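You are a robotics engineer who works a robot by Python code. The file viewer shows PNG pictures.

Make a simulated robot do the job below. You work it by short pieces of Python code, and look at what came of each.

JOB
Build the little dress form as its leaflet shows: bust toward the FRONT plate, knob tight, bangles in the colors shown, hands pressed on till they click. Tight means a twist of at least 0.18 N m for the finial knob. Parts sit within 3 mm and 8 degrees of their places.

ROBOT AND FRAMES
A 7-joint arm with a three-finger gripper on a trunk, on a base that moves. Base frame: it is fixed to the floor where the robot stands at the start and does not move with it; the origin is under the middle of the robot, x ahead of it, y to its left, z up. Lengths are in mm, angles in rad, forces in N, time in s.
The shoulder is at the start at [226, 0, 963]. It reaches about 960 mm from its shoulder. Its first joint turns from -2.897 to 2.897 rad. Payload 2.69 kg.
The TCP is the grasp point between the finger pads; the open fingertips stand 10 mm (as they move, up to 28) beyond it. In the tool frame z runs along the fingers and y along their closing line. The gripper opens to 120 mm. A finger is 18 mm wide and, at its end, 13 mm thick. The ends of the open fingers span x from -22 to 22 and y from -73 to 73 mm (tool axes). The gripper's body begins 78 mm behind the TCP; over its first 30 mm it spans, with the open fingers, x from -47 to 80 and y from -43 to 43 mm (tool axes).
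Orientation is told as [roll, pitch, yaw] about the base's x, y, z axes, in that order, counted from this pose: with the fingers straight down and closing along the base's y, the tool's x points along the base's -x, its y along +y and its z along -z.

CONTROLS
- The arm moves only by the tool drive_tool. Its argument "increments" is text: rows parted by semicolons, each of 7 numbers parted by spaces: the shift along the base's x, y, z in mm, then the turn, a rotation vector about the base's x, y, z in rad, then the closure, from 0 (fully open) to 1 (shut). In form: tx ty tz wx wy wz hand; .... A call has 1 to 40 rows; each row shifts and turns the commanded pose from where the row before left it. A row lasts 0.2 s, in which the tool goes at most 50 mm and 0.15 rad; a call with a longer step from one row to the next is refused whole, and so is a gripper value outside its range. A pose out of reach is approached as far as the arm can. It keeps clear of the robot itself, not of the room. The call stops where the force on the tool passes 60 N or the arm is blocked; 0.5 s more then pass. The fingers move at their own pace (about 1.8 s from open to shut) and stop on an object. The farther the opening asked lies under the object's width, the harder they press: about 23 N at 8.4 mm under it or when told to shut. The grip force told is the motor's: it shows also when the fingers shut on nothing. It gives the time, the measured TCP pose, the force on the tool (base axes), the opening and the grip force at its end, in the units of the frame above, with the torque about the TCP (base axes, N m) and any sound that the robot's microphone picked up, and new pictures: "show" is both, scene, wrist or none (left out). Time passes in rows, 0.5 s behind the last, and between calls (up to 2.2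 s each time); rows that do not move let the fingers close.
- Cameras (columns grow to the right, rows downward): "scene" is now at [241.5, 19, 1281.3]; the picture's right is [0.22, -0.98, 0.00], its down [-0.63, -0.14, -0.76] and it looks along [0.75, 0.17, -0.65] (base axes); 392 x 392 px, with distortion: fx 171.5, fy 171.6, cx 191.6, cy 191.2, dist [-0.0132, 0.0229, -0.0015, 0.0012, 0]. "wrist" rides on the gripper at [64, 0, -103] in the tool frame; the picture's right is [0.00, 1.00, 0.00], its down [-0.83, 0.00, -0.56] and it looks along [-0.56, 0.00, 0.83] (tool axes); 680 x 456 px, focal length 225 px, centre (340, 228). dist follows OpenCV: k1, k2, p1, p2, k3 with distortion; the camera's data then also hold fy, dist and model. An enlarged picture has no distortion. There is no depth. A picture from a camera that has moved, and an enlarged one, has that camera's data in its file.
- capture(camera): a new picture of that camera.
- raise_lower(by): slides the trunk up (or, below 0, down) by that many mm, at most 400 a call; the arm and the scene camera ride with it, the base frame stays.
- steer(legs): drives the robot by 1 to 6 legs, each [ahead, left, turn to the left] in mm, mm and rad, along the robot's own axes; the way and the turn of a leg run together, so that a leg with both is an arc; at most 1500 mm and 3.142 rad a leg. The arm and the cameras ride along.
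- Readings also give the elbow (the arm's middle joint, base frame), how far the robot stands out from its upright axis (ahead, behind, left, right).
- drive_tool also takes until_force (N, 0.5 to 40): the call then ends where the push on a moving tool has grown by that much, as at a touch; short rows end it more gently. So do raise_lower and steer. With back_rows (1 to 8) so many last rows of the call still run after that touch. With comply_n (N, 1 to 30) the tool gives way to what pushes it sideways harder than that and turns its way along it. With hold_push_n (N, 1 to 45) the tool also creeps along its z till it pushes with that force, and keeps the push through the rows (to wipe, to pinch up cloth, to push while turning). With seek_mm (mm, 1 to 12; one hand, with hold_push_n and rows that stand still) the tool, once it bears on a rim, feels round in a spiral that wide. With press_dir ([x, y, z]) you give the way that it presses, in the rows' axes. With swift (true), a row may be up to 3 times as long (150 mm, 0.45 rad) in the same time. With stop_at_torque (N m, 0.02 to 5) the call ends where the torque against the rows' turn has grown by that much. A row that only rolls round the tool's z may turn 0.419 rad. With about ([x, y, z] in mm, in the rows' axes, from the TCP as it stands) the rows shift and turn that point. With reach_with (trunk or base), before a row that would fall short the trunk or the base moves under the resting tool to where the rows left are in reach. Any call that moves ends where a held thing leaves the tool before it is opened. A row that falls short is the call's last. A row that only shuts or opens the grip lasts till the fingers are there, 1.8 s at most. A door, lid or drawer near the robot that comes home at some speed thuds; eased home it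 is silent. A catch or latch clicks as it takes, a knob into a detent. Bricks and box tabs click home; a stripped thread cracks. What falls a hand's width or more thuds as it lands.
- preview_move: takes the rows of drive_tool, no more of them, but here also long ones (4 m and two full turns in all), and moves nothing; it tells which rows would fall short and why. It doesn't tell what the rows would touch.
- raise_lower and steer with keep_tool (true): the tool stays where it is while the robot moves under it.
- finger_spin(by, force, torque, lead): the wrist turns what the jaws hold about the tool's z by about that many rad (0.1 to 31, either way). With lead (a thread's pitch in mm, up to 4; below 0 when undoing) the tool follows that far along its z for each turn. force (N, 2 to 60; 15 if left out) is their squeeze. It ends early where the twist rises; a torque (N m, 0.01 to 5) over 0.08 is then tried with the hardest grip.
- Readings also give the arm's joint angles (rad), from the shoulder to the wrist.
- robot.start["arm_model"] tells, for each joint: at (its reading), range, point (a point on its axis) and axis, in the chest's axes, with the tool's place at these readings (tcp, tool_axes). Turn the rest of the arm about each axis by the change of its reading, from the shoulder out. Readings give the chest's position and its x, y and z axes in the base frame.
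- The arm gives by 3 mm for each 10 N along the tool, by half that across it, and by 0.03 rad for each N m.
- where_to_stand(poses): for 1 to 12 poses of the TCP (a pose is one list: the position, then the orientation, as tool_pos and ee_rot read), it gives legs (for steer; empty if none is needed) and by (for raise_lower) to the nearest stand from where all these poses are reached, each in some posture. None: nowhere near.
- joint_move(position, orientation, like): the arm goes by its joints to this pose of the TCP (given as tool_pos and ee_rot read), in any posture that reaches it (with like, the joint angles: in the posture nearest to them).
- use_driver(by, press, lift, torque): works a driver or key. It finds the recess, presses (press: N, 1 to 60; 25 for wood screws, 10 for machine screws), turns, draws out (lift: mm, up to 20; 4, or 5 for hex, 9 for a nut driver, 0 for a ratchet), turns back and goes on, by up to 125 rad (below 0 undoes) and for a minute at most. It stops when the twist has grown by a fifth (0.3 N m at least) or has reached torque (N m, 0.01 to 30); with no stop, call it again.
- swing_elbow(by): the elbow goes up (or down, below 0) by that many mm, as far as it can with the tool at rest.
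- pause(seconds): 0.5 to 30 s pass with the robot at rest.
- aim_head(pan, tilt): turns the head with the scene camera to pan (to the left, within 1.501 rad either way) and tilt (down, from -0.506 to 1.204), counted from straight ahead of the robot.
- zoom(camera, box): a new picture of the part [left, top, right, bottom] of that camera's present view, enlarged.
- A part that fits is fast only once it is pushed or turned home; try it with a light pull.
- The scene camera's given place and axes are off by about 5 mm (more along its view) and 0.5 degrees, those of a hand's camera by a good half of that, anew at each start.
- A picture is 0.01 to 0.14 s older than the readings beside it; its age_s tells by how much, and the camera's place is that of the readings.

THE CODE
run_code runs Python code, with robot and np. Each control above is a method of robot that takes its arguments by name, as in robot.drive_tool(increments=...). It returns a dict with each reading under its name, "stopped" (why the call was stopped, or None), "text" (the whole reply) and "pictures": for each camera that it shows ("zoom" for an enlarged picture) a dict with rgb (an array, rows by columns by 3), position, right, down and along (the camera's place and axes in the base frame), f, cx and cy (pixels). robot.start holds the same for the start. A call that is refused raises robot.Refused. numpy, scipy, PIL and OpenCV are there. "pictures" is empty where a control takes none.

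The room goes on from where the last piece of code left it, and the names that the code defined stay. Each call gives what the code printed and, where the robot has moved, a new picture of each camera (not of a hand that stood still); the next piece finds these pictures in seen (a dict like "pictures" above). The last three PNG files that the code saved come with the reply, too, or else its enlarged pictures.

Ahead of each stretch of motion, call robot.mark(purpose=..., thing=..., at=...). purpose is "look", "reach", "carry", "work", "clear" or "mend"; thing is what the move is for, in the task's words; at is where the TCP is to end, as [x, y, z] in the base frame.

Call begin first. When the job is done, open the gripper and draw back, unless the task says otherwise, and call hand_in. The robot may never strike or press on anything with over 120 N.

Request:
begin()

```text
The code runs in /workdir/runs/start0.
time: 0.0
tool_pos: [485.4, -178.6, 970.7]
ee_rot: [0.001, 0.001, -0.001]
force: [-0.3, -0.2, 0.8]
ft_torque: [-0.01, -0.04, 0.02]
opening: 119.9
gripper_force: 0.0
joint angles: [1.726, 1.789, -0.942, 2.171, -1.004, 1.93, -2.52]
elbow: [200.1, -350.4, 1062.2]
trunk travel left (down, up): [-540.0, 74.0]
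robot x, y, heading: [0.9, 0.0, -0.002]
stands out: [537.0, 306.0, 306.0, 422.0]
chest position: [125.8, 0.4, 963.1]
chest axes: [[1.0, 0.0, 0.0], [0.0, 1.0, 0.0], [0.0, 0.0, 1.0]]
head pan, tilt: [0.218, 0.702]
at 0 s; pictures: scene, wrist
```

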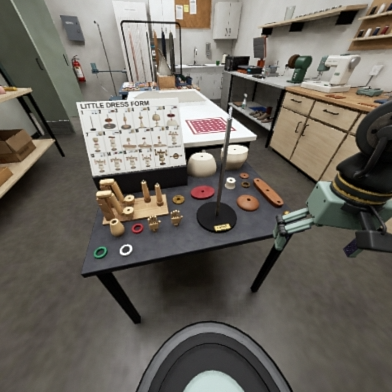

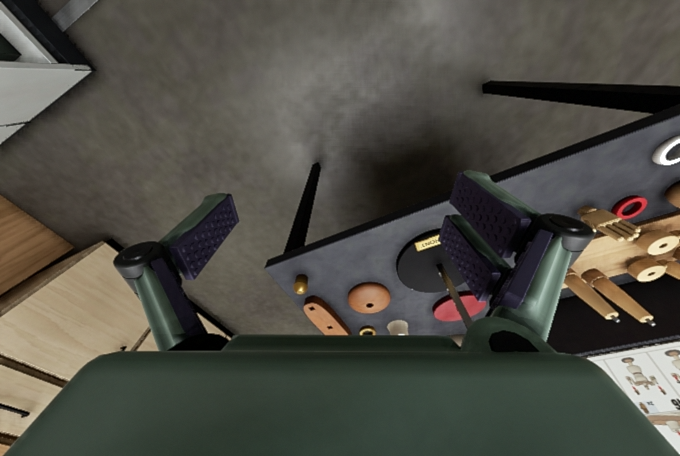

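```python
print(robot.start.keys())
print(robot.start['arm_model'])
from PIL import Image
def save(p,name,scale=1):
    im=Image.fromarray(p['rgb'])
    if scale!=1: im=im.resize((int(im.width*scale),int(im.height*scale)),Image.LANCZOS)
    im.save(name)
r=robot.zoom(camera='scene',box=[72,90,192,190])
p=r['pictures']['zoom']; print(p['rgb'].shape,{k:v for k,v in p.items() if k!='rgb'})
save(p,'leaf.png')
r=robot.zoom(camera='scene',box=[80,165,195,280]); save(r['pictures']['zoom'],'l.png')
r=robot.zoom(camera='scene',box=[175,130,295,250]); save(r['pictures']['zoom'],'r.png')
```

```text
dict_keys(['stopped', 'text', 'time', 'tool_pos', 'ee_rot', 'force', 'ft_torque', 'opening', 'gripper_force', 'joint angles', 'elbow', 'trunk travel left (down, up)', 'robot x, y, heading', 'stands out', 'chest position', 'chest axes', 'head pan, tilt', 'pictures', 'arm_model'])
{'at': [1.72648, 1.78809, -0.94195, 2.17171, -1.00391, 1.93033, -2.51956], 'range': [[-2.86234, 2.86234], [-1.15192, 2.16421], [-2.56563, 2.56563], [0.03491, 2.56563], [-2.86234, 2.86234], [-2.00713, 2.00713], [-3.00197, 3.00197]], 'point': [[100.0, 0.0, 100.0], [100.0, 0.0, 0.0], [83.7, -104.2, 23.3], [74.4, -347.3, 97.9], [174.0, -312.5, 156.2], [360.2, -179.0, 242.3], [360.2, -179.0, 172.3]], 'axis': [[0.0, 0.0, -1.0], [-0.9879, 0.155, 0.0], [-0.1513, -0.9647, 0.2156], [-0.5541, 0.2635, 0.7896], [0.7607, 0.5454, 0.3519], [-0.5827, 0.8127, 0.0], [0.0, 0.0, -1.0]], 'slides': [False, False, False, False, False, False, False], 'tcp': [360.2, -179.0, 6.9], 'tool_axes': [[-1.0, 0.0, 0.0], [0.0, 1.0, 0.0], [0.0, 0.0, -1.0]]}
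(392, 392, 3) {'position': array([ 241.5,   19. , 1281.3]), 'right': array([ 0.216 , -0.9764,  0.    ]), 'down': array([-0.6299, -0.1393, -0.7641]), 'along': array([ 0.746 ,  0.165 , -0.6451]), 'f': 558.4, 'cx': 390.6, 'cy': 362.2, 'age_s': 0.074}
at 0 s; pictures: leaf.png, l.png, r.png
```

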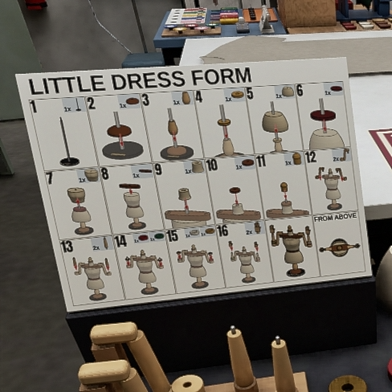

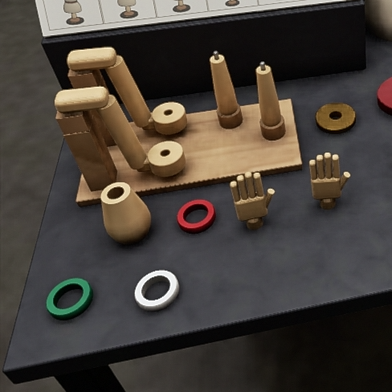

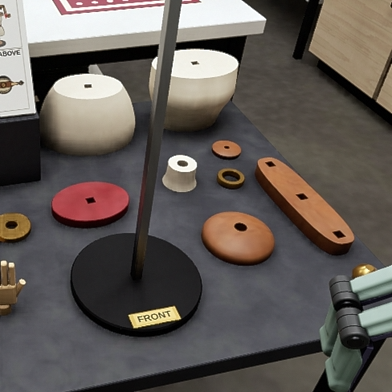

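```python
def Z(box,name,cam='scene',scale=2):
    r=robot.zoom(camera=cam,box=box); p=r['pictures']['zoom']; save(p,name,scale); return p
p=Z([76,104,136,164],'a.png',scale=2.5)
p=Z([125,98,185,158],'b.png',scale=2.5)
p=Z([85,135,145,195],'c.png',scale=2.5)
```

```text
at 0 s; pictures: a.png, b.png, c.png
```

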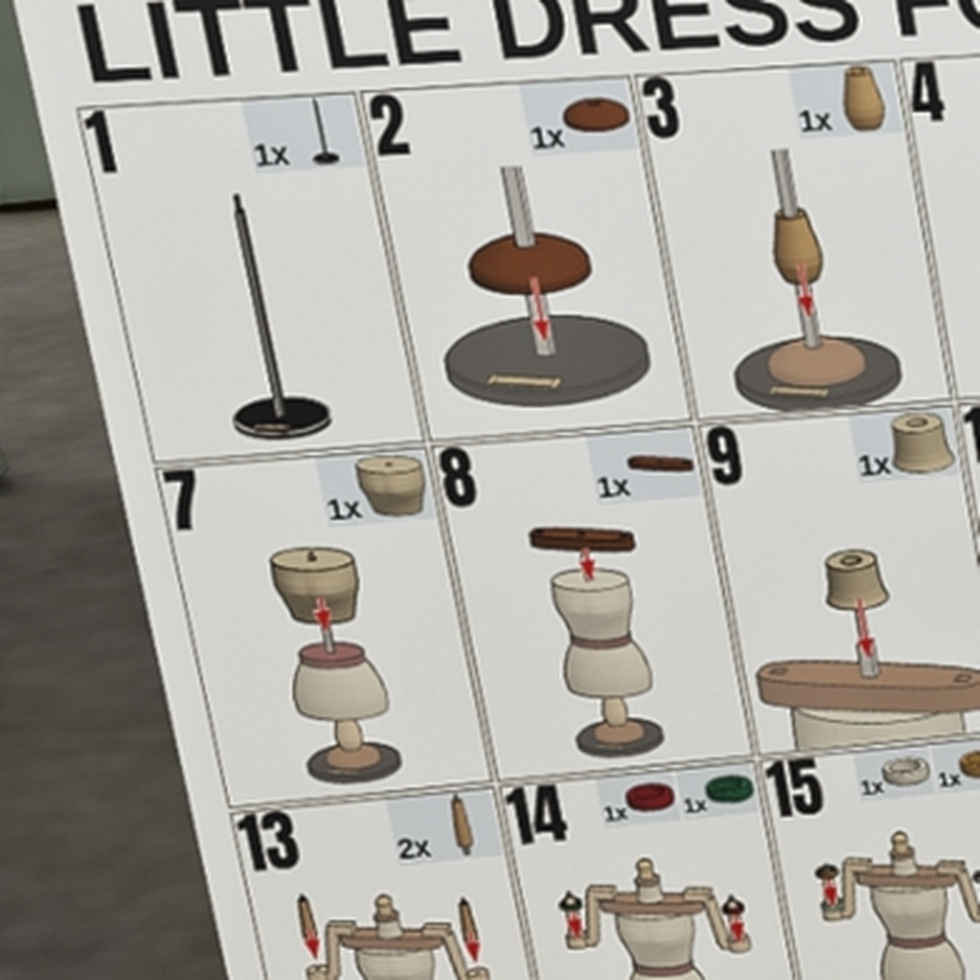

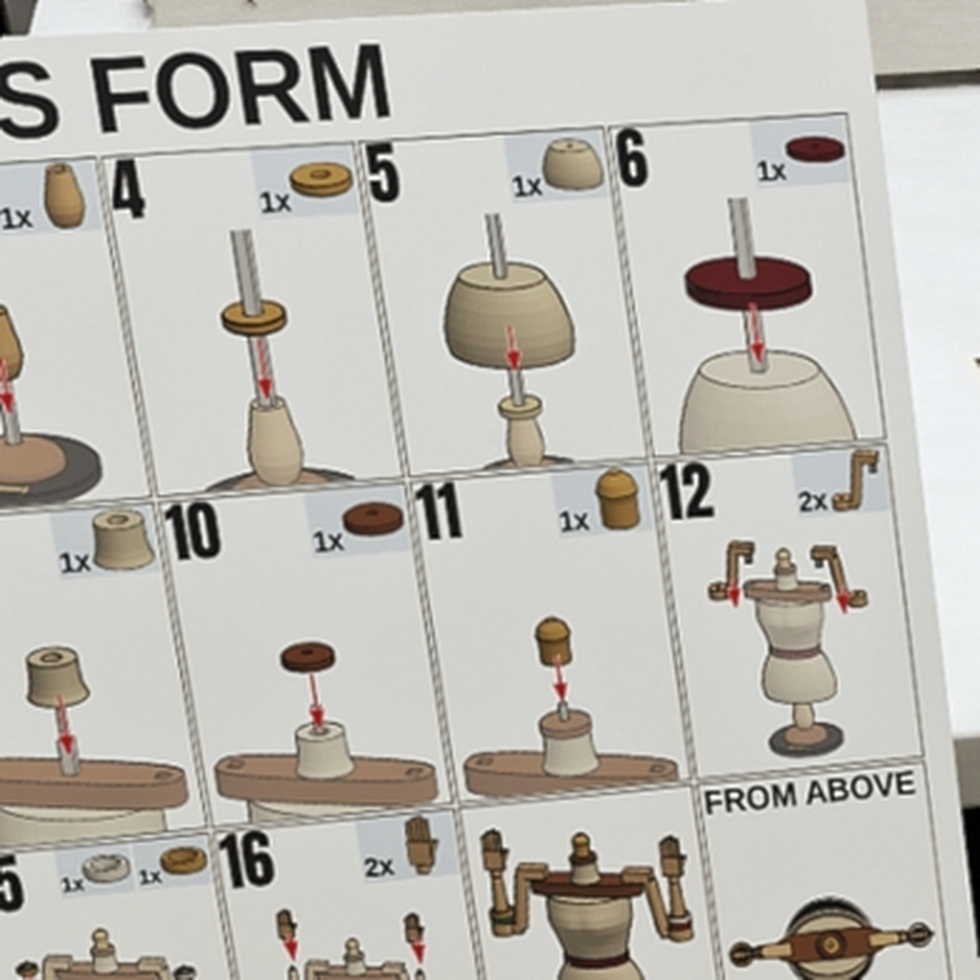

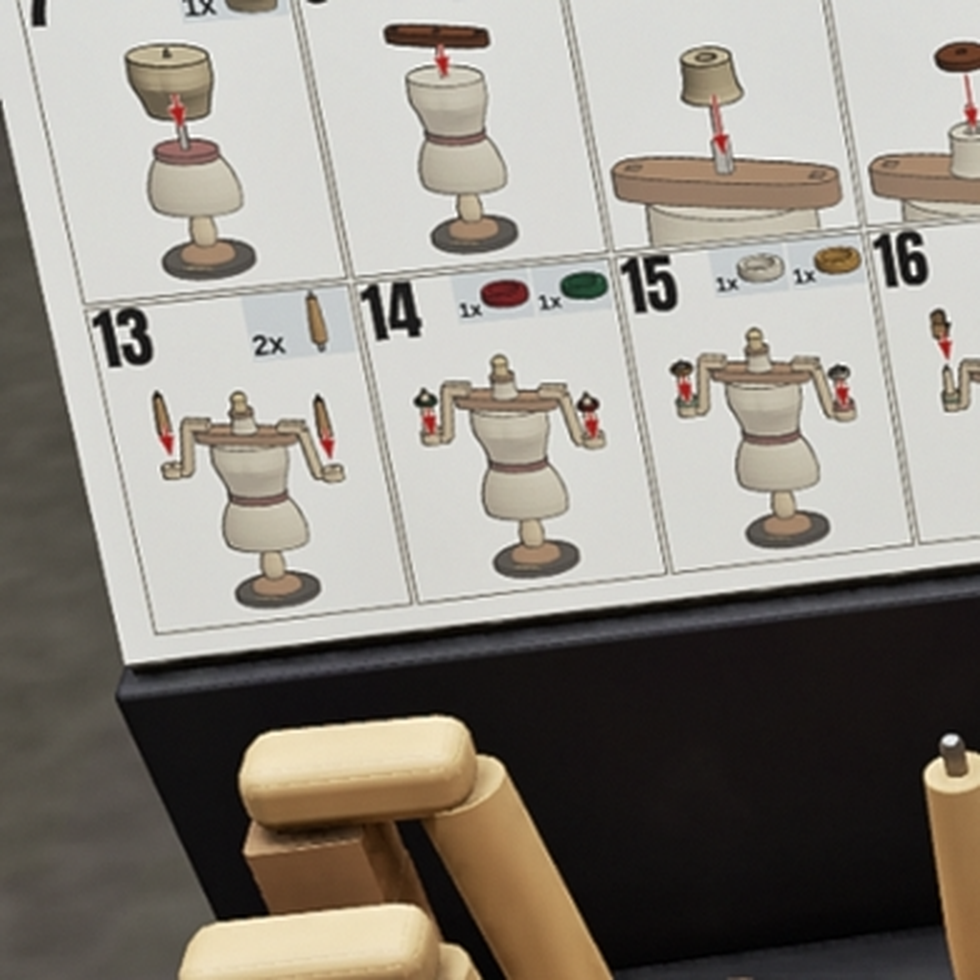

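```python
p=Z([130,125,190,185],'a.png',scale=2.5)
p=Z([90,170,155,235],'b.png',scale=2.5)
p=Z([225,160,290,225],'c.png',scale=2.5)
```

```text
at 0 s; pictures: a.png, b.png, c.png
```

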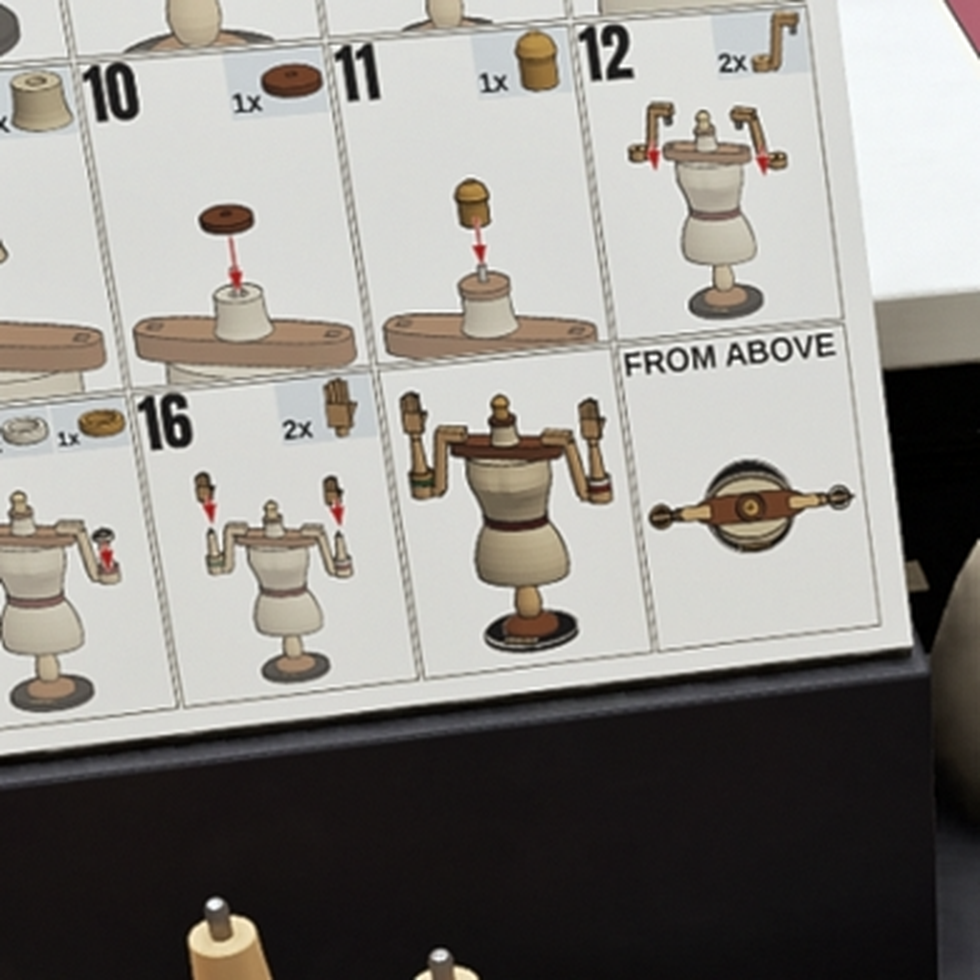

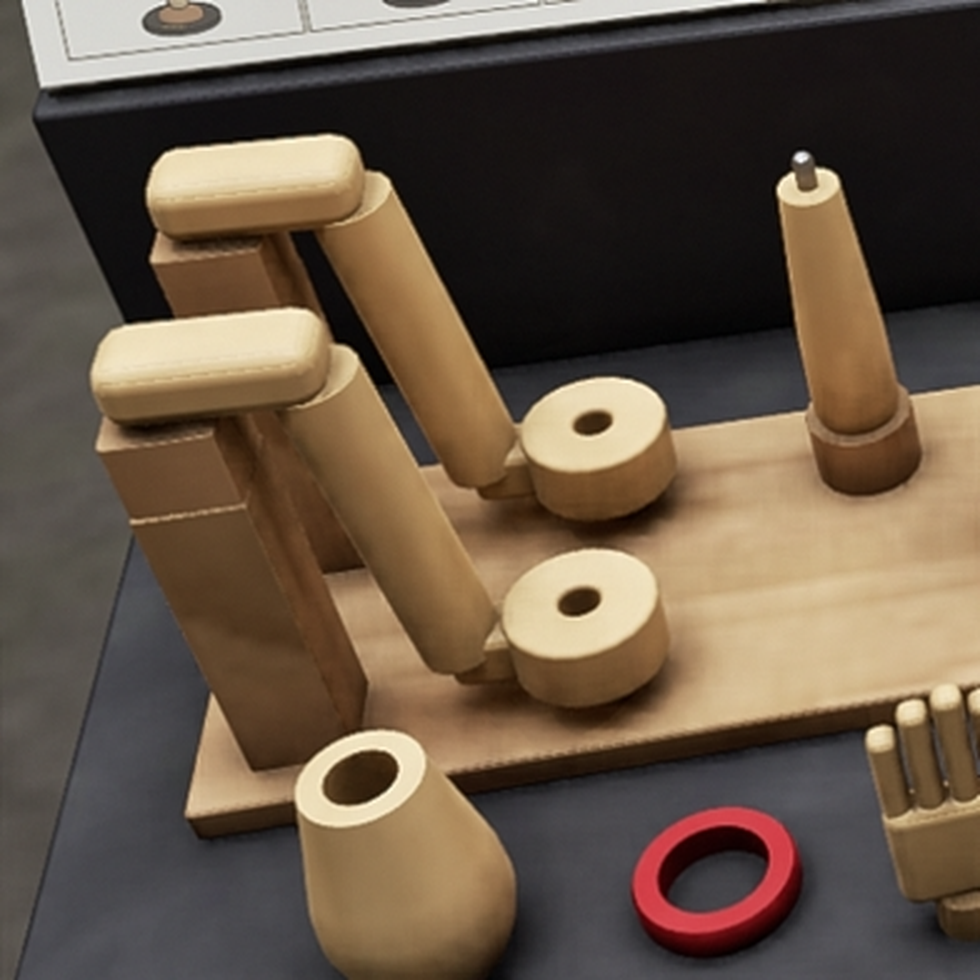

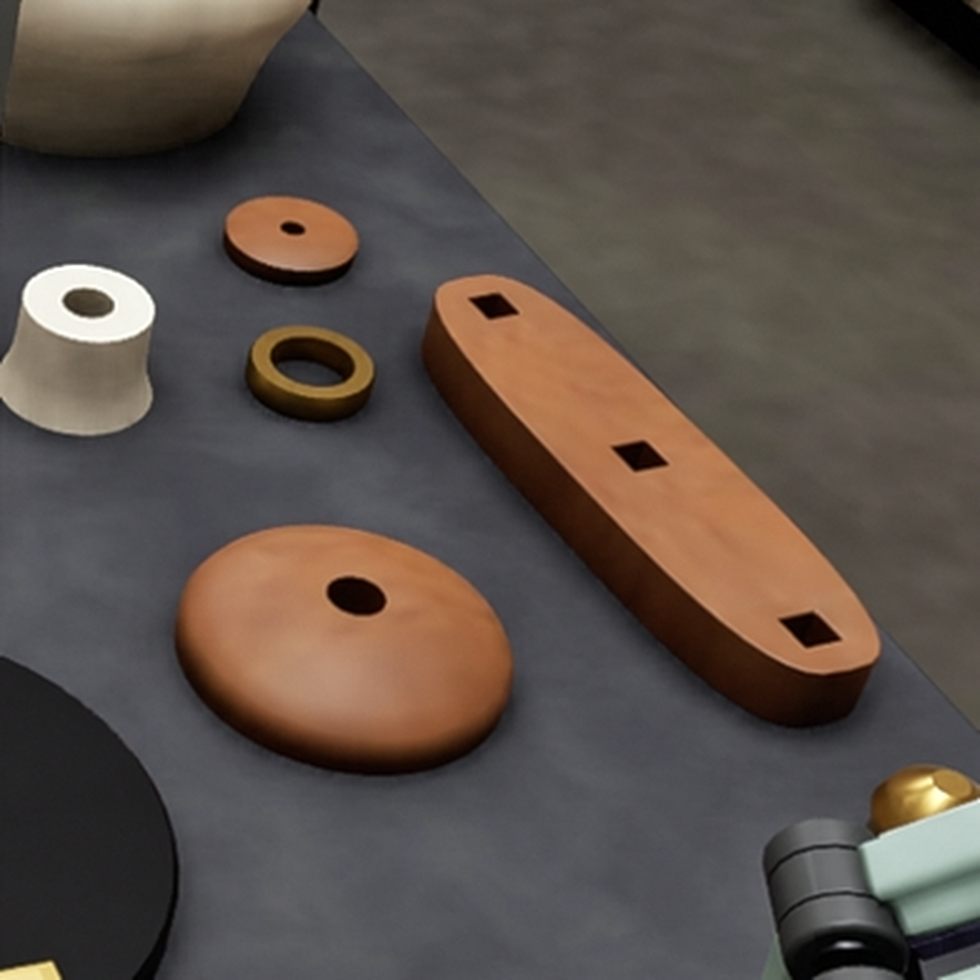

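```python
import cv2, pickle
from scipy.spatial.transform import Rotation as Rot
from scipy.optimize import least_squares
np.set_printoptions(precision=3,suppress=True,linewidth=150)
def ray(p,u,v):
    f=p['f']; fy=p.get('fy',f)
    x=(u-p['cx'])/f; y=(v-p['cy'])/fy
    if p.get('dist') is not None:
        K=np.array([[f,0,p['cx']],[0,fy,p['cy']],[0,0,1.]])
        q=cv2.undistortPoints(np.array([[[u,v]]],float),K,np.array(p['dist'],float))[0,0]; x,y=q
    d=np.array(p['along'])+x*np.array(p['right'])+y*np.array(p['down'])
    return np.array(p['position'],float),d/np.linalg.norm(d)
def proj(p,X):
    X=np.atleast_2d(np.array(X,float))-np.array(p['position'])
    c=np.stack([X@np.array(p['right']),X@np.array(p['down']),X@np.array(p['along'])],1)
    f=p['f']; fy=p.get('fy',f)
    if p.get('dist') is not None:
        K=np.array([[f,0,p['cx']],[0,fy,p['cy']],[0,0,1.]])
        return cv2.projectPoints(c,np.zeros(3),np.zeros(3),K,np.array(p['dist'],float))[0][:,0]
    return np.stack([p['cx']+f*c[:,0]/c[:,2],p['cy']+fy*c[:,1]/c[:,2]],1)
def onz(p,u,v,z):
    o,d=ray(p,u,v); return o+d*(z-o[2])/d[2]
def tri(rays):
    A=np.zeros((3,3)); b=np.zeros(3)
    for o,d in rays:
        M=np.eye(3)-np.outer(d,d); A+=M; b+=M@o
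    X=np.linalg.solve(A,b)
    return X,[float(np.linalg.norm(np.cross(X-o,d))) for o,d in rays]
S0=robot.start['pictures']['scene']; W0=robot.start['pictures']['wrist']
print({k:v for k,v in W0.items() if k!='rgb'})
print({k:v for k,v in S0.items() if k!='rgb'})
wa=Z([255,225,435,345],'a.png','wrist',1.5)
wb=Z([385,215,505,335],'b.png','wrist',1.5)
wc=Z([540,120,680,350],'c.png','wrist',1.5)
for q in (wa,wb,wc): print(q['rgb'].shape,q['f'],q['cx'],q['cy'])
```

```text
{'position': array([ 423.1, -179.7, 1073.8]), 'right': array([-0.004,  1.   ,  0.001]), 'down': array([0.832, 0.003, 0.555]), 'along': array([ 0.555,  0.003, -0.832]), 'f': 225.4, 'cx': 340.0, 'cy': 228.0, 'age_s': 0.099}
{'position': array([ 241.5,   19. , 1281.3]), 'right': array([ 0.216, -0.976,  0.   ]), 'down': array([-0.63 , -0.139, -0.764]), 'along': array([ 0.746,  0.165, -0.645]), 'f': 171.5, 'cx': 191.6, 'cy': 191.2, 'fy': 171.6, 'dist': array([-0.013,  0.023, -0.002,  0.001,  0.   ]), 'model': 'radial', 'age_s': 0.074}
(456, 680, 3) 851.5 321.1 12.7
(456, 680, 3) 856.6 -59.0 49.4
(456, 680, 3) 446.9 5.9 214.1
at 0 s; pictures: a.png, b.png, c.png
```

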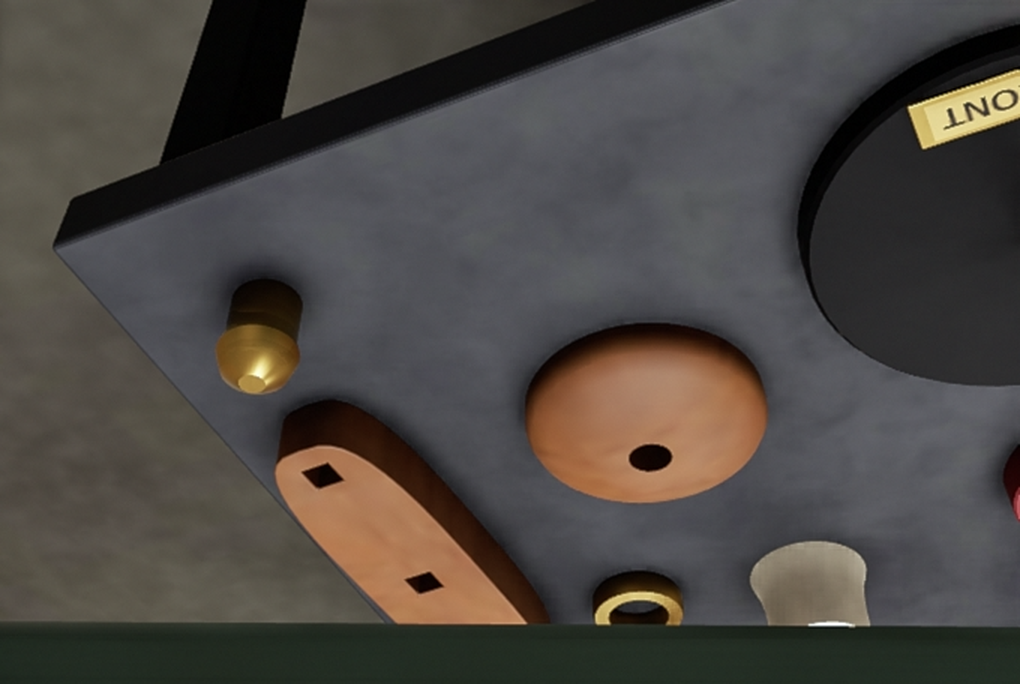

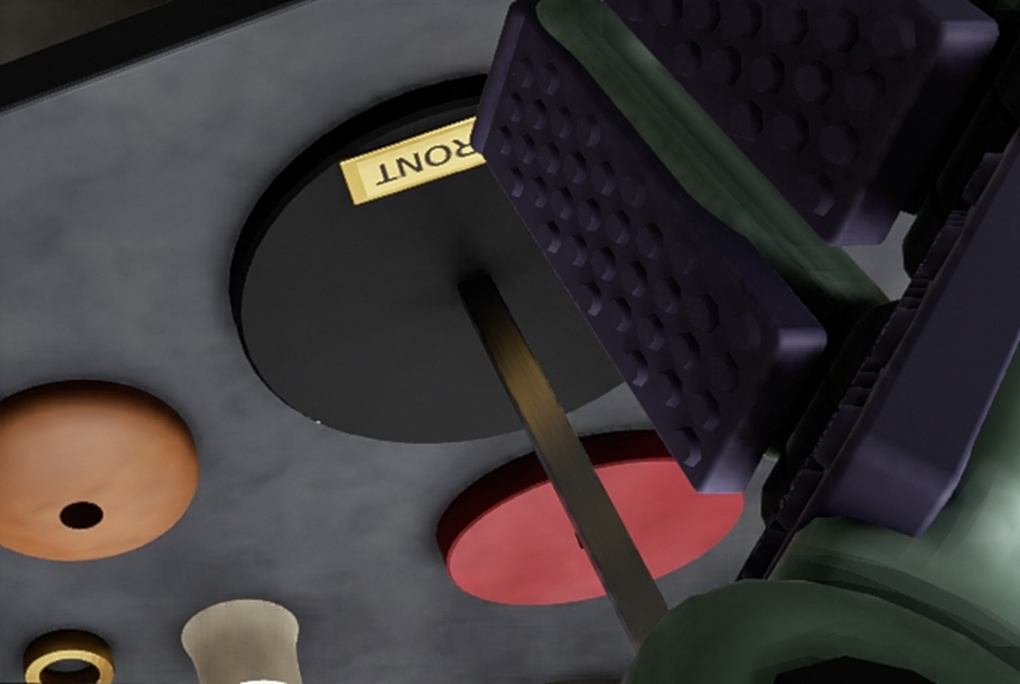

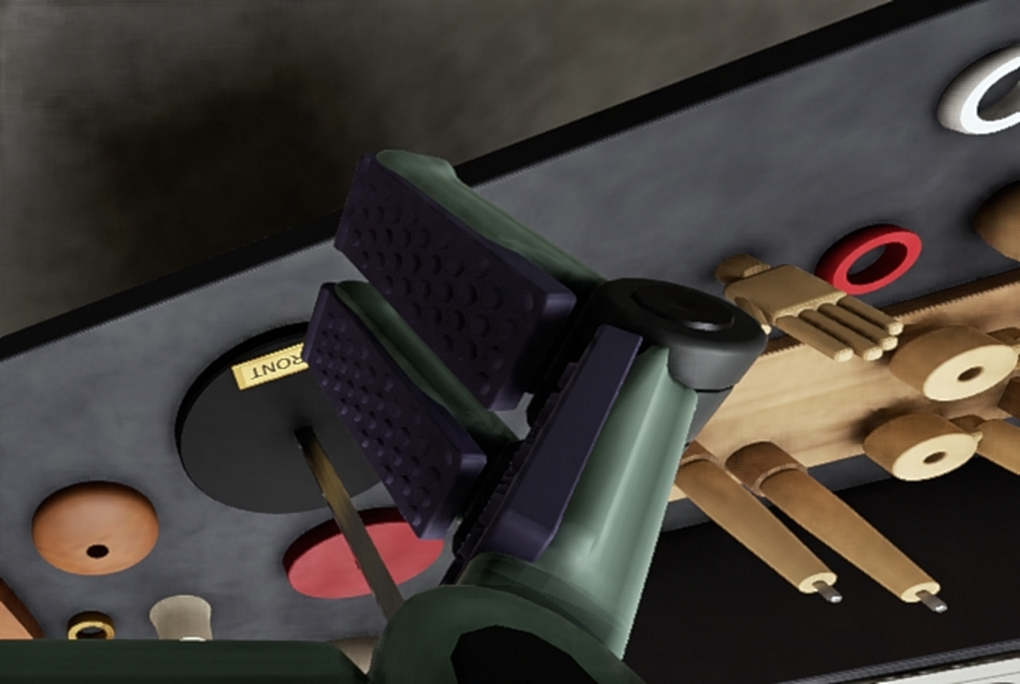

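```python
sc=Z([225,160,290,225],'c.png',scale=2.5)
sb=Z([90,170,155,235],'b.png',scale=2.5)
def R2(p,u,v,s): return ray(p,u/s,v/s)
print('dome hole',tri([R2(sc,356,595,2.5),R2(wa,650,457,1.5)]))
print('bar near hole',tri([R2(sc,810,629,2.5),R2(wa,322,475,1.5)]))
print('bar mid hole',tri([R2(sc,640,456,2.5),R2(wa,424,582,1.5)]))
print('knob top',tri([R2(sc,955,783,2.5),R2(wa,252,383,1.5)]))
print('gold ring',tri([R2(sc,311,358,2.5),R2(wa,638,612,1.5)]))
print('elbow near',tri([R2(sb,579,601,2.5),R2(wc,971,374,1.5)]))
print('elbow far',tri([R2(sb,594,422,2.5),R2(wc,934,458,1.5)]))
print('red',tri([R2(sb,717,868,2.5),R2(wc,874,262,1.5)]))
print('forearm pin',tri([R2(sb,803,158,2.5),R2(wc,940,607,1.5)]))
sd=Z([190,180,255,245],'a.png',scale=2.5)
se=Z([190,95,255,160],'b.png',scale=2.5)
sf=Z([183,135,253,205],'c.png',scale=2.5)
```

```text
dome hole (array([ 855.654, -110.541,  746.309]), [2.109147977035943, 2.1091479770357657])
bar near hole (array([ 875.864, -244.611,  740.54 ]), [2.5244803677333665, 2.5244803677334837])
bar mid hole (array([ 950.76 , -203.951,  740.486]), [2.213908552004146, 2.2139085520042903])
knob top (array([ 793.751, -262.308,  762.705]), [2.818274902966759, 2.8182749029664422])
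gold ring (array([1000.028, -103.327,  725.625]), [3.1725266703894954, 3.172526670389693])
elbow near (array([661.567, 378.121, 768.543]), [0.11690576919406083, 0.1169057691937767])
elbow far (array([729.595, 409.941, 767.938]), [0.21605287067228768, 0.21605287067221673])
red (array([607.222, 318.096, 735.635]), [0.7739720019146918, 0.7739720019147421])
forearm pin (array([762.134, 342.189, 851.563]), [0.34749982254558665, 0.3474998225454756])
at 0 s; pictures: a.png, b.png, c.png
```

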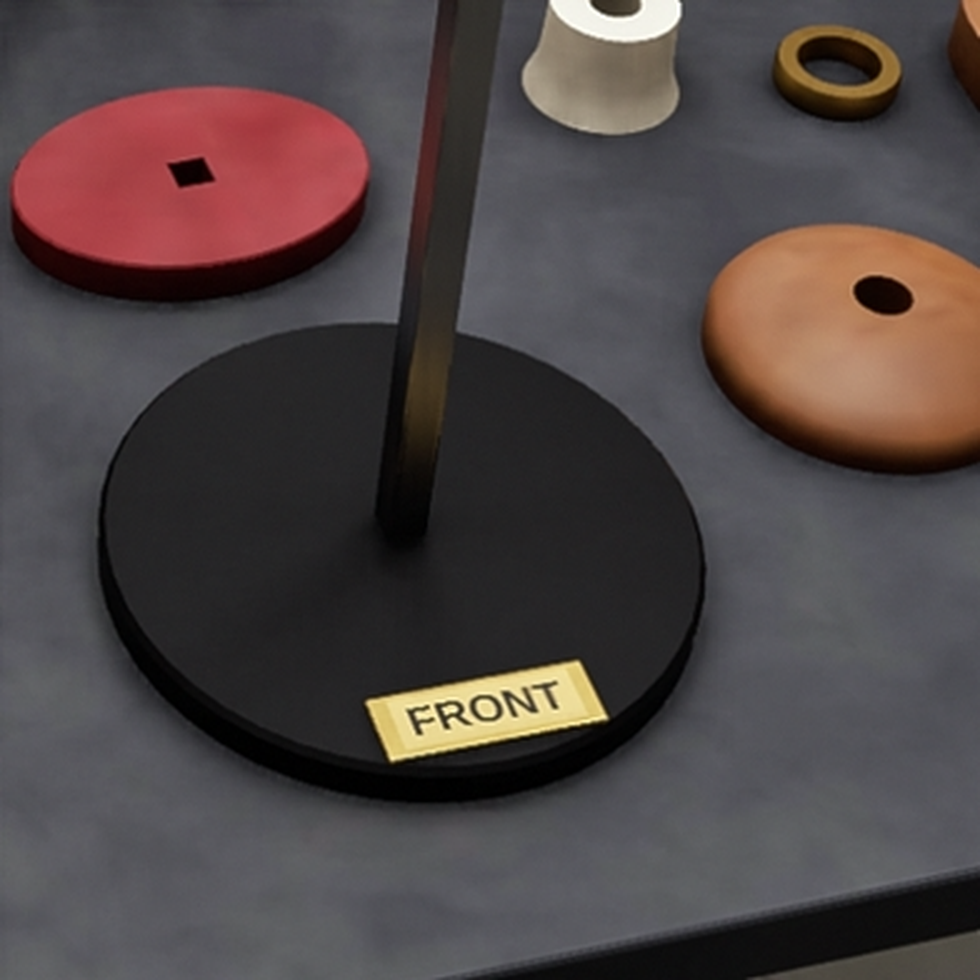

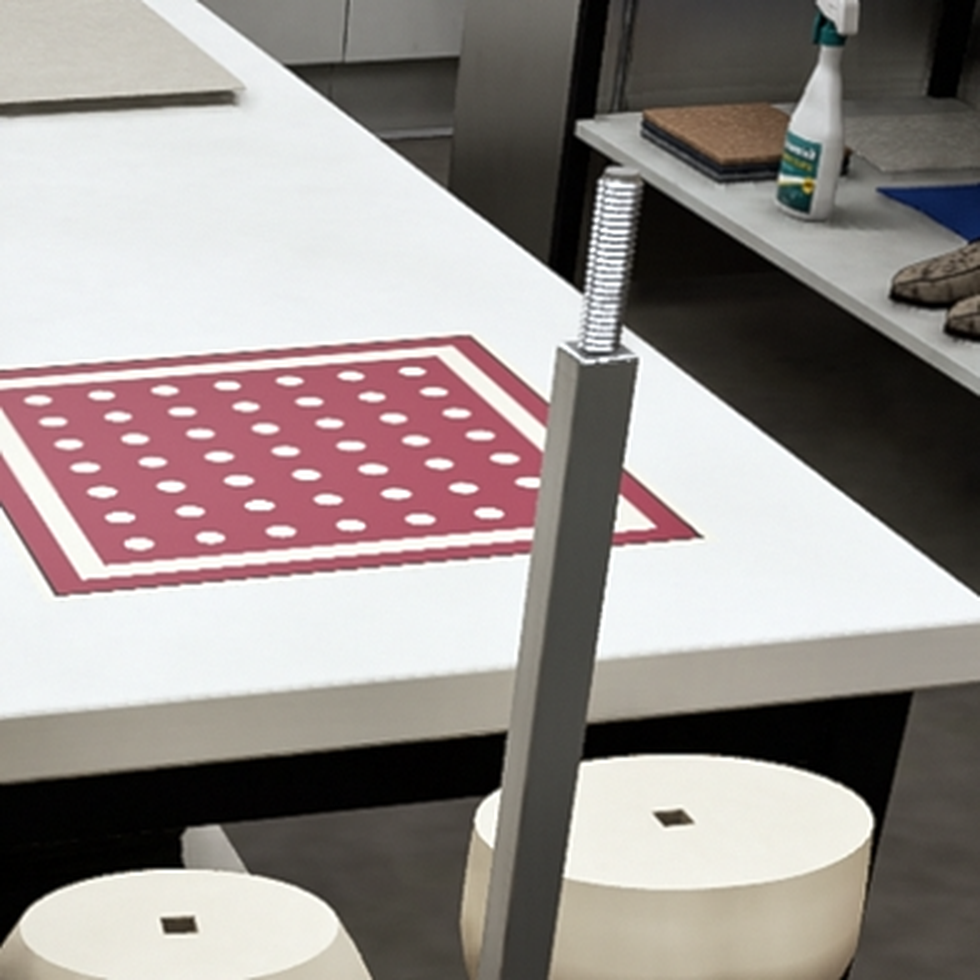

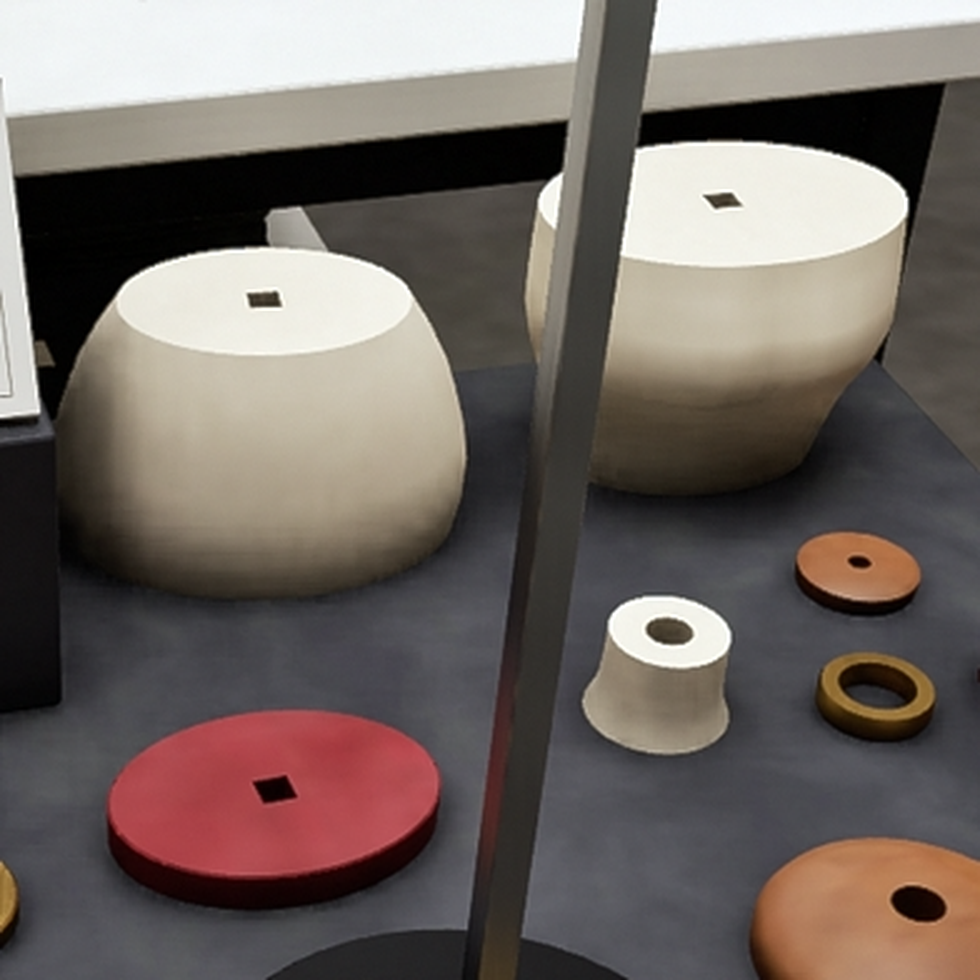

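```python
print('pole foot',tri([R2(sd,402,527,2.5),R2(wb,475,281,1.5)]))
print('plate c1',tri([R2(sd,608,719,2.5),R2(wb,340,162,1.5)]))
print('plate c2',tri([R2(sd,582,660,2.5),R2(wb,355,205,1.5)]))
def P2(p,u,v,s,z): return onz(p,u/s,v/s,z)
zt=720
pf=P2(sd,402,527,2.5,733); print(pf)
pl=[P2(sd,u,v,2.5,733) for u,v in [(365,699),(582,660),(608,719),(390,761)]]
print(np.array(pl)); d=pl[1]-pl[0]+pl[2]-pl[3]; print(np.degrees(np.arctan2(d[1],d[0]))+90)
def atxy(p,u,v,s,xy):
    o,d=R2(p,u,v,s); t=np.dot(np.array(xy[:2])-o[:2],d[:2])/np.dot(d[:2],d[:2]); return o+t*d
print('pole sq top',atxy(se,598,351,2.5,pf),'tip',atxy(se,620,173,2.5,pf))
print('table corners',[onz(S0,u,v,zt) for u,v in [(81,274),(275,235)]], P2(wa,54,247,1.5,zt), P2(sf,877,360,2.5,zt))
def ell(p,pts,s,z):
    X=np.array([P2(p,u,v,s,z) for u,v in pts]); 
    (cx,cy),(a,b),ang=cv2.fitEllipse(X[:,:2].astype(np.float32)); return np.round([cx,cy,a,b,ang],1)
print('base',ell(sd,[(104,520),(200,362),(370,323),(560,375),(703,560),(620,715),(430,772),(220,705)],2.5,733))
print('waist',ell(sd,[(12,190),(80,115),(220,87),(330,112),(370,170),(310,235),(170,267),(50,240)],2.5,732),P2(sd,191,172,2.5,732))
print('dome',ell(sc,[(177,630),(220,545),(310,526),(440,562),(513,665),(470,740),(370,765),(240,715)],2.5,730))
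for z in (790,800,810,820): print('hips',z,ell(sf,[(118,305),(170,260),(270,248),(370,262),(413,298),(360,342),(260,355),(160,340)],2.5,z),P2(sf,264,299,2.5,z))
for z in (800,810,820,830): print('bust',z,ell(sf,[(538,205),(640,148),(730,142),(840,158),(908,205),(840,252),(720,266),(625,258)],2.5,z),P2(sf,722,200,2.5,z))
print('hips front bottom',P2(sf,265,598,2.5,zt),'bust',P2(sf,700,493,2.5,zt))
print('neck',P2(sf,669,631,2.5,750),P2(sf,660,752,2.5,720),'cap',P2(sf,859,562,2.5,726))
```

```text
pole foot (array([737.312,  21.095, 738.126]), [2.284243796370153, 2.2842437963700624])
plate c1 (array([681.133, -38.128, 741.076]), [1.4350569505646074, 1.43505695056468])
plate c2 (array([698.077, -30.329, 742.463]), [1.4001084249674058, 1.4001084249673508])
[745.122  21.097 733.   ]
[[682.323  24.187 733.   ]
 [707.965 -31.227 733.   ]
 [689.582 -38.978 733.   ]
 [663.743  15.513 733.   ]]
25.09893086898417
pole sq top [ 745.111   22.567 1129.083] tip [ 745.107   23.004 1159.238]
table corners [array([408.001, 422.128, 720.   ]), array([ 702.02, -211.89,  720.  ])] [ 763.663 -339.831  720.   ] [1261.509 -111.092  720.   ]
base [744.9  22.1 165.4 168.9 147.8]
waist [886.3 105.1  88.2 120.5  29. ] [886.803 105.623 732.   ]
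dome [ 856.9 -110.9  100.1  105.6   86.5]
hips 790 [1130.2  153.5   91.2  124.1   17.2] [1130.426  154.125  790.   ]
hips 800 [1112.2  150.8   89.4  121.6   17.2] [1112.333  151.374  800.   ]
hips 810 [1094.1  148.1   87.5  119.1   17.2] [1094.239  148.624  810.   ]
hips 820 [1076.   145.3   85.6  116.6   17.2] [1076.146  145.874  820.   ]
bust 800 [1241.   -28.7  116.1  164.    23.2] [1242.695  -29.023  800.   ]
bust 810 [1220.2  -27.8  113.7  160.6   23.2] [1221.893  -28.026  810.   ]
bust 820 [1199.5  -26.8  111.3  157.2   23.2] [1201.091  -27.028  820.   ]
bust 830 [1178.7  -25.8  108.8  153.8   23.2] [1180.289  -26.03   830.   ]
hips front bottom [1016.766  131.242  720.   ] bust [1131.559  -35.733  720.   ]
neck [987.088 -24.884 750.   ] [952.543 -27.521 720.   ] cap [1084.664  -99.538  726.   ]
at 0 s; pictures: none, as the robot has not moved
```

```python
g1=Z([262,130,392,270],'a.png',scale=2.5)
g2=Z([268,195,338,265],'b.png',scale=2.5)
T0=np.array(robot.start['tool_pos']); R0=np.diag([-1.,1,-1])
im=cv2.resize(g1['rgb'],None,fx=2.5,fy=2.5,interpolation=cv2.INTER_CUBIC)
for z in (-78,-108):
    pts=np.array([[-47,-43,z],[80,-43,z],[80,43,z],[-47,43,z]])@R0.T+T0
    cv2.polylines(im,[(proj(g1,pts)*2.5).astype(np.int32)],True,(255,0,0),1)
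for q in ([0,0,0],[64,0,-103],[0,0,-165],[0,0,-235],[22,60,10],[-22,60,10],[0,-60,10]):
    u=proj(g1,R0@np.array(q)+T0)[0]*2.5; cv2.circle(im,(int(u[0]),int(u[1])),4,(255,255,0),1)
Image.fromarray(im).save('a.png')
```

```text
at 0 s; pictures: b.png, a.png
```

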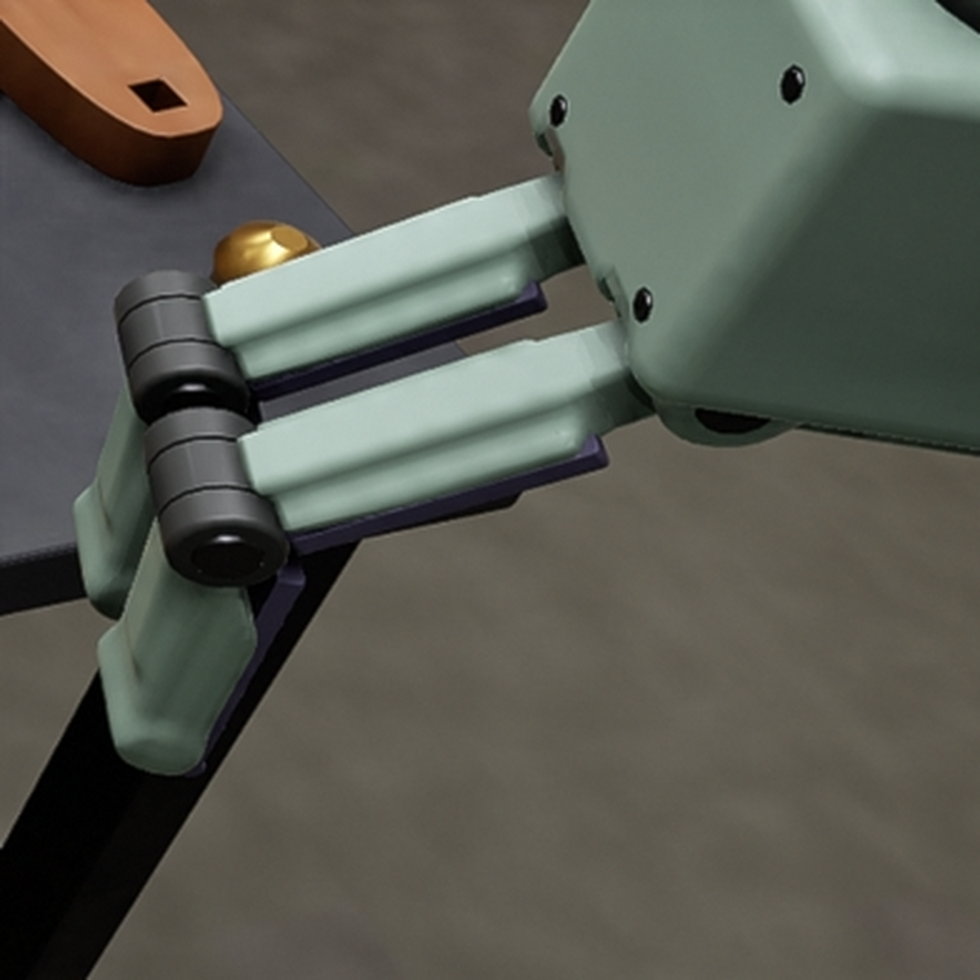

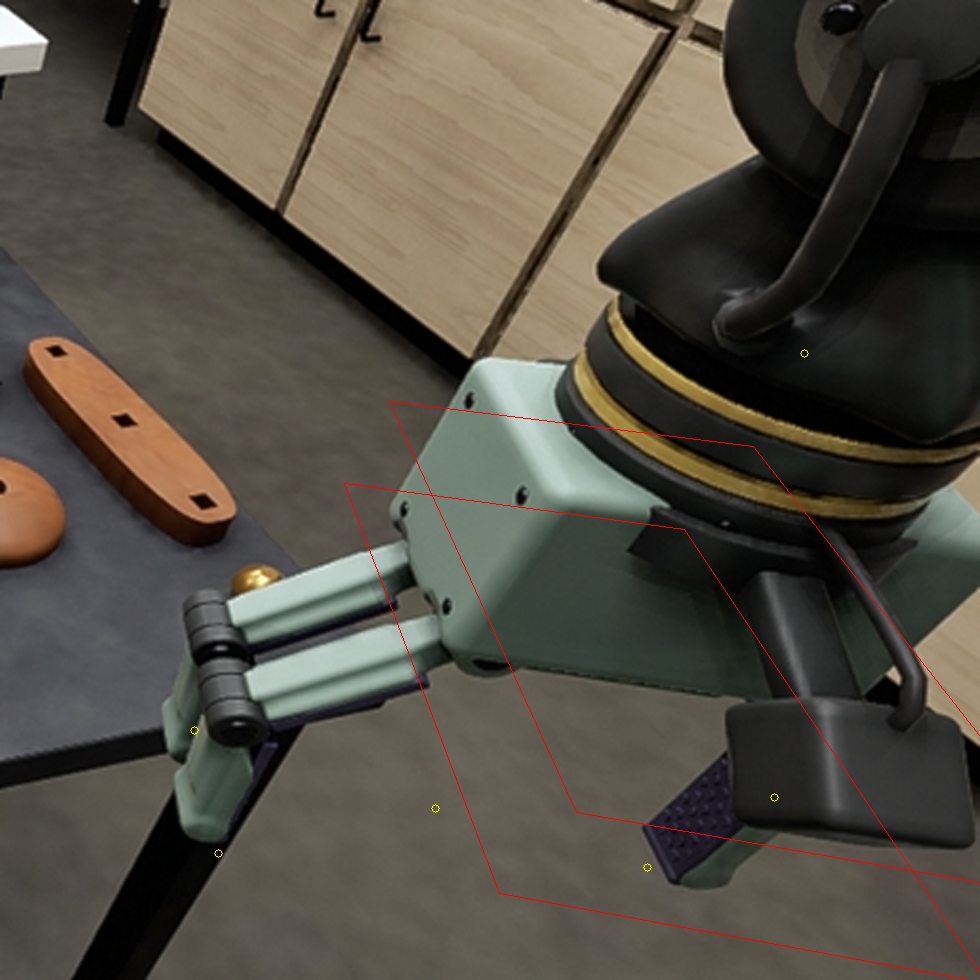

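```python
def intool(p,u,v,s,axis,val,T=T0,R=R0):
    o,d=R2(p,u,v,s); o=R.T@(o-T); d=R.T@d
    return o+d*(val-o[axis])/d[axis]
for n,(u,v) in dict(topfar=(480,362),topnear=(565,492),botfar=(393,510),botnear=(448,655)).items():
    print(n,intool(g1,u,v,2.5,1,40))
for n,(u,v) in dict(tipnear=(205,838),tipfar=(178,758),knear=(240,730),kfar=(215,645)).items():
    print(n,intool(g1,u,v,2.5,1,68))
for n,(u,v) in dict(c1=(728,708),c2=(735,820),c3=(970,845),c4=(962,722)).items():
    print(n,intool(g1,u,v,2.5,0,72))
for n,(u,v) in dict(f1=(558,400),f2=(600,270),f3=(725,50)).items():
    print(n,intool(g1,u,v,2.5,1,25))
# table frame
A=np.radians(25.0); E1=np.array([np.cos(A),np.sin(A),0]); E2=np.array([-np.sin(A),np.cos(A),0]); EZ=np.array([0,0,1.])
PO=np.array([742.,21,0])
def tb(X): X=np.array(X,float)-PO; return np.array([X@E1,X@E2,X[2]])
def wd(a,b,z): return PO+a*E1+b*E2+z*EZ
for n,(u,v,z) in dict(vase=(116,221,785),green=(100,252,730),white=(126,250,730),red=(137,228,730),washer=(178,199,728),hand1=(153,232,722),hand2=(177,224,722),leafBL=(92,177,810),leafBR=(186,165,810),boxBR=(187,185,722)).items():
    print(n,tb(onz(S0,u,v,z)))
for n,X in dict(dome=[856,-110.5,746],bar=[950.8,-204,740],knob=[794,-262,762],gold=[1000,-103,726],el1=[661.6,378,768],el2=[729.6,410,768],fore=[762,342,851],hips=[1076,146,820],bust=[1180,-26,830],neck=[987,-25,750],cap=[1085,-99.5,726],waist=[887,105.6,732],robot=[0,0,0]).items(): print(n,tb(X))
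```

```text
topfar [ -25.844   40.    -137.32 ]
topnear [  23.232   40.    -139.774]
botfar [-25.337  40.    -88.573]
botnear [ 23.181  40.    -86.996]
tipnear [25.813 68.    -1.697]
tipfar [-7.5   68.     7.049]
knear [ 13.985  68.    -36.614]
kfar [-19.191  68.    -33.166]
c1 [  72.      28.186 -134.124]
c2 [  72.      10.786 -104.035]
c3 [  72.     -25.281 -108.286]
c4 [  72.      -4.207 -139.623]
f1 [ -17.35    25.    -134.943]
f2 [ -30.086   25.    -162.687]
f3 [ -34.224   25.    -212.472]
vase [ 12.122 395.071 785.   ]
green [-71.134 454.938 730.   ]
white [-82.782 366.087 730.   ]
red [  8.282 329.731 730.   ]
washer [143.238 143.046 728.   ]
hand1 [-18.686 269.214 722.   ]
hand2 [  0.513 170.365 722.   ]
leafBL [293.856 526.911 810.   ]
leafBR [302.74   71.305 810.   ]
boxBR [246.971  78.733 722.   ]
dome [  47.745 -167.358  746.   ]
bar [  94.148 -292.162  740.   ]
knob [ -72.473 -278.461  762.   ]
gold [ 181.423 -221.418  726.   ]
el1 [ 78.008 357.53  768.   ]
el2 [153.16  357.794 768.   ]
fore [153.787 282.472 851.   ]
hips [355.534 -27.866 820.   ]
bust [ 377.1   -227.703  830.   ]
neck [ 202.605 -145.232  750.   ]
cap [ 259.938 -254.168  726.   ]
waist [167.168  15.394 732.   ]
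robot [-681.355  294.55     0.   ]
at 0 s; pictures: none, as the robot has not moved
```

```python
def tiles(cam,x0,y0,x1,y1,w=64,h=64,step=48,stepy=None):
    out=[]
    for y in range(y0,y1-16,stepy or step):
        for x in range(x0,x1-16,step):
            out.append(robot.zoom(camera=cam,box=[x,y,x+w,y+h])['pictures']['zoom'])
    return out
V={}
V['s0']=tiles('scene',72,95,300,280)
V['w0']=tiles('wrist',250,120,680,370,w=112,h=75,step=95,stepy=60) if False else [wa,wb,wc]
print(len(V['s0']))
AM=robot.start['arm_model']
Q0=np.array(AM['at']); JP=np.array(AM['point']); JA=np.array(AM['axis']); JA/=np.linalg.norm(JA,axis=1)[:,None]; RNG=np.array(AM['range'])
TCP0=np.array(AM['tcp']); RT0=np.array(AM['tool_axes']).T
def rv(v):
    return cv2.Rodrigues(np.array(v,float))[0]
def fk(q):
    R=np.eye(3); t=np.zeros(3); pts=[]; ax=[]
    for i in range(7):
        pts.append(R@JP[i]+t); ax.append(R@JA[i])
        Ri=rv(JA[i]*(q[i]-Q0[i])); ti=JP[i]-Ri@JP[i]
        t=R@ti+t; R=R@Ri
    return R@TCP0+t,R@RT0,np.array(pts),np.array(ax)
print(fk(np.zeros(7)))
def tool(hdeg,tilt):
    "tool rotation; hdeg: heading of lean in table frame (deg from e1), tilt deg from vertical; camera behind/under"
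    a=A+np.radians(hdeg); t=np.radians(tilt); h=np.array([np.cos(a),np.sin(a),0])
    z=np.sin(t)*h-np.cos(t)*EZ; x=-np.cos(t)*h-np.sin(t)*EZ
    return np.stack([x,np.cross(z,x),z],1)
def R_of(rpy): return Rot.from_euler('xyz',rpy).as_matrix()@R0
def rpy_of(R): return Rot.from_matrix(R@R0.T).as_euler('xyz')
p=Z([95,205,160,270],'a.png',scale=2.5)
p=Z([135,170,200,235],'b.png',scale=2.5)
p=Z([147,140,182,175],'c.png',scale=2.5)
```

```text
20
(array([ 100.025,   -0.06 , -955.437]), array([[-1.,  0.,  0.],
       [ 0.,  1., -0.],
       [-0., -0., -1.]]), array([[ 100.   ,    0.   ,  100.   ],
       [ 100.   ,    0.   ,    0.   ],
       [ 100.015,    0.048, -108.01 ],
       [ 135.257,    0.031, -360.017],
       [  99.98 ,    0.008, -475.28 ],
       [ 100.011,   -0.025, -720.037],
       [ 100.015,   -0.035, -790.037]]), array([[ 0.,  0., -1.],
       [ 0., -1.,  0.],
       [ 0.,  0., -1.],
       [-0., -1.,  0.],
       [-0., -0., -1.],
       [-0., -1.,  0.],
       [ 0., -0., -1.]]))
at 0 s; pictures: a.png, b.png, c.png
```

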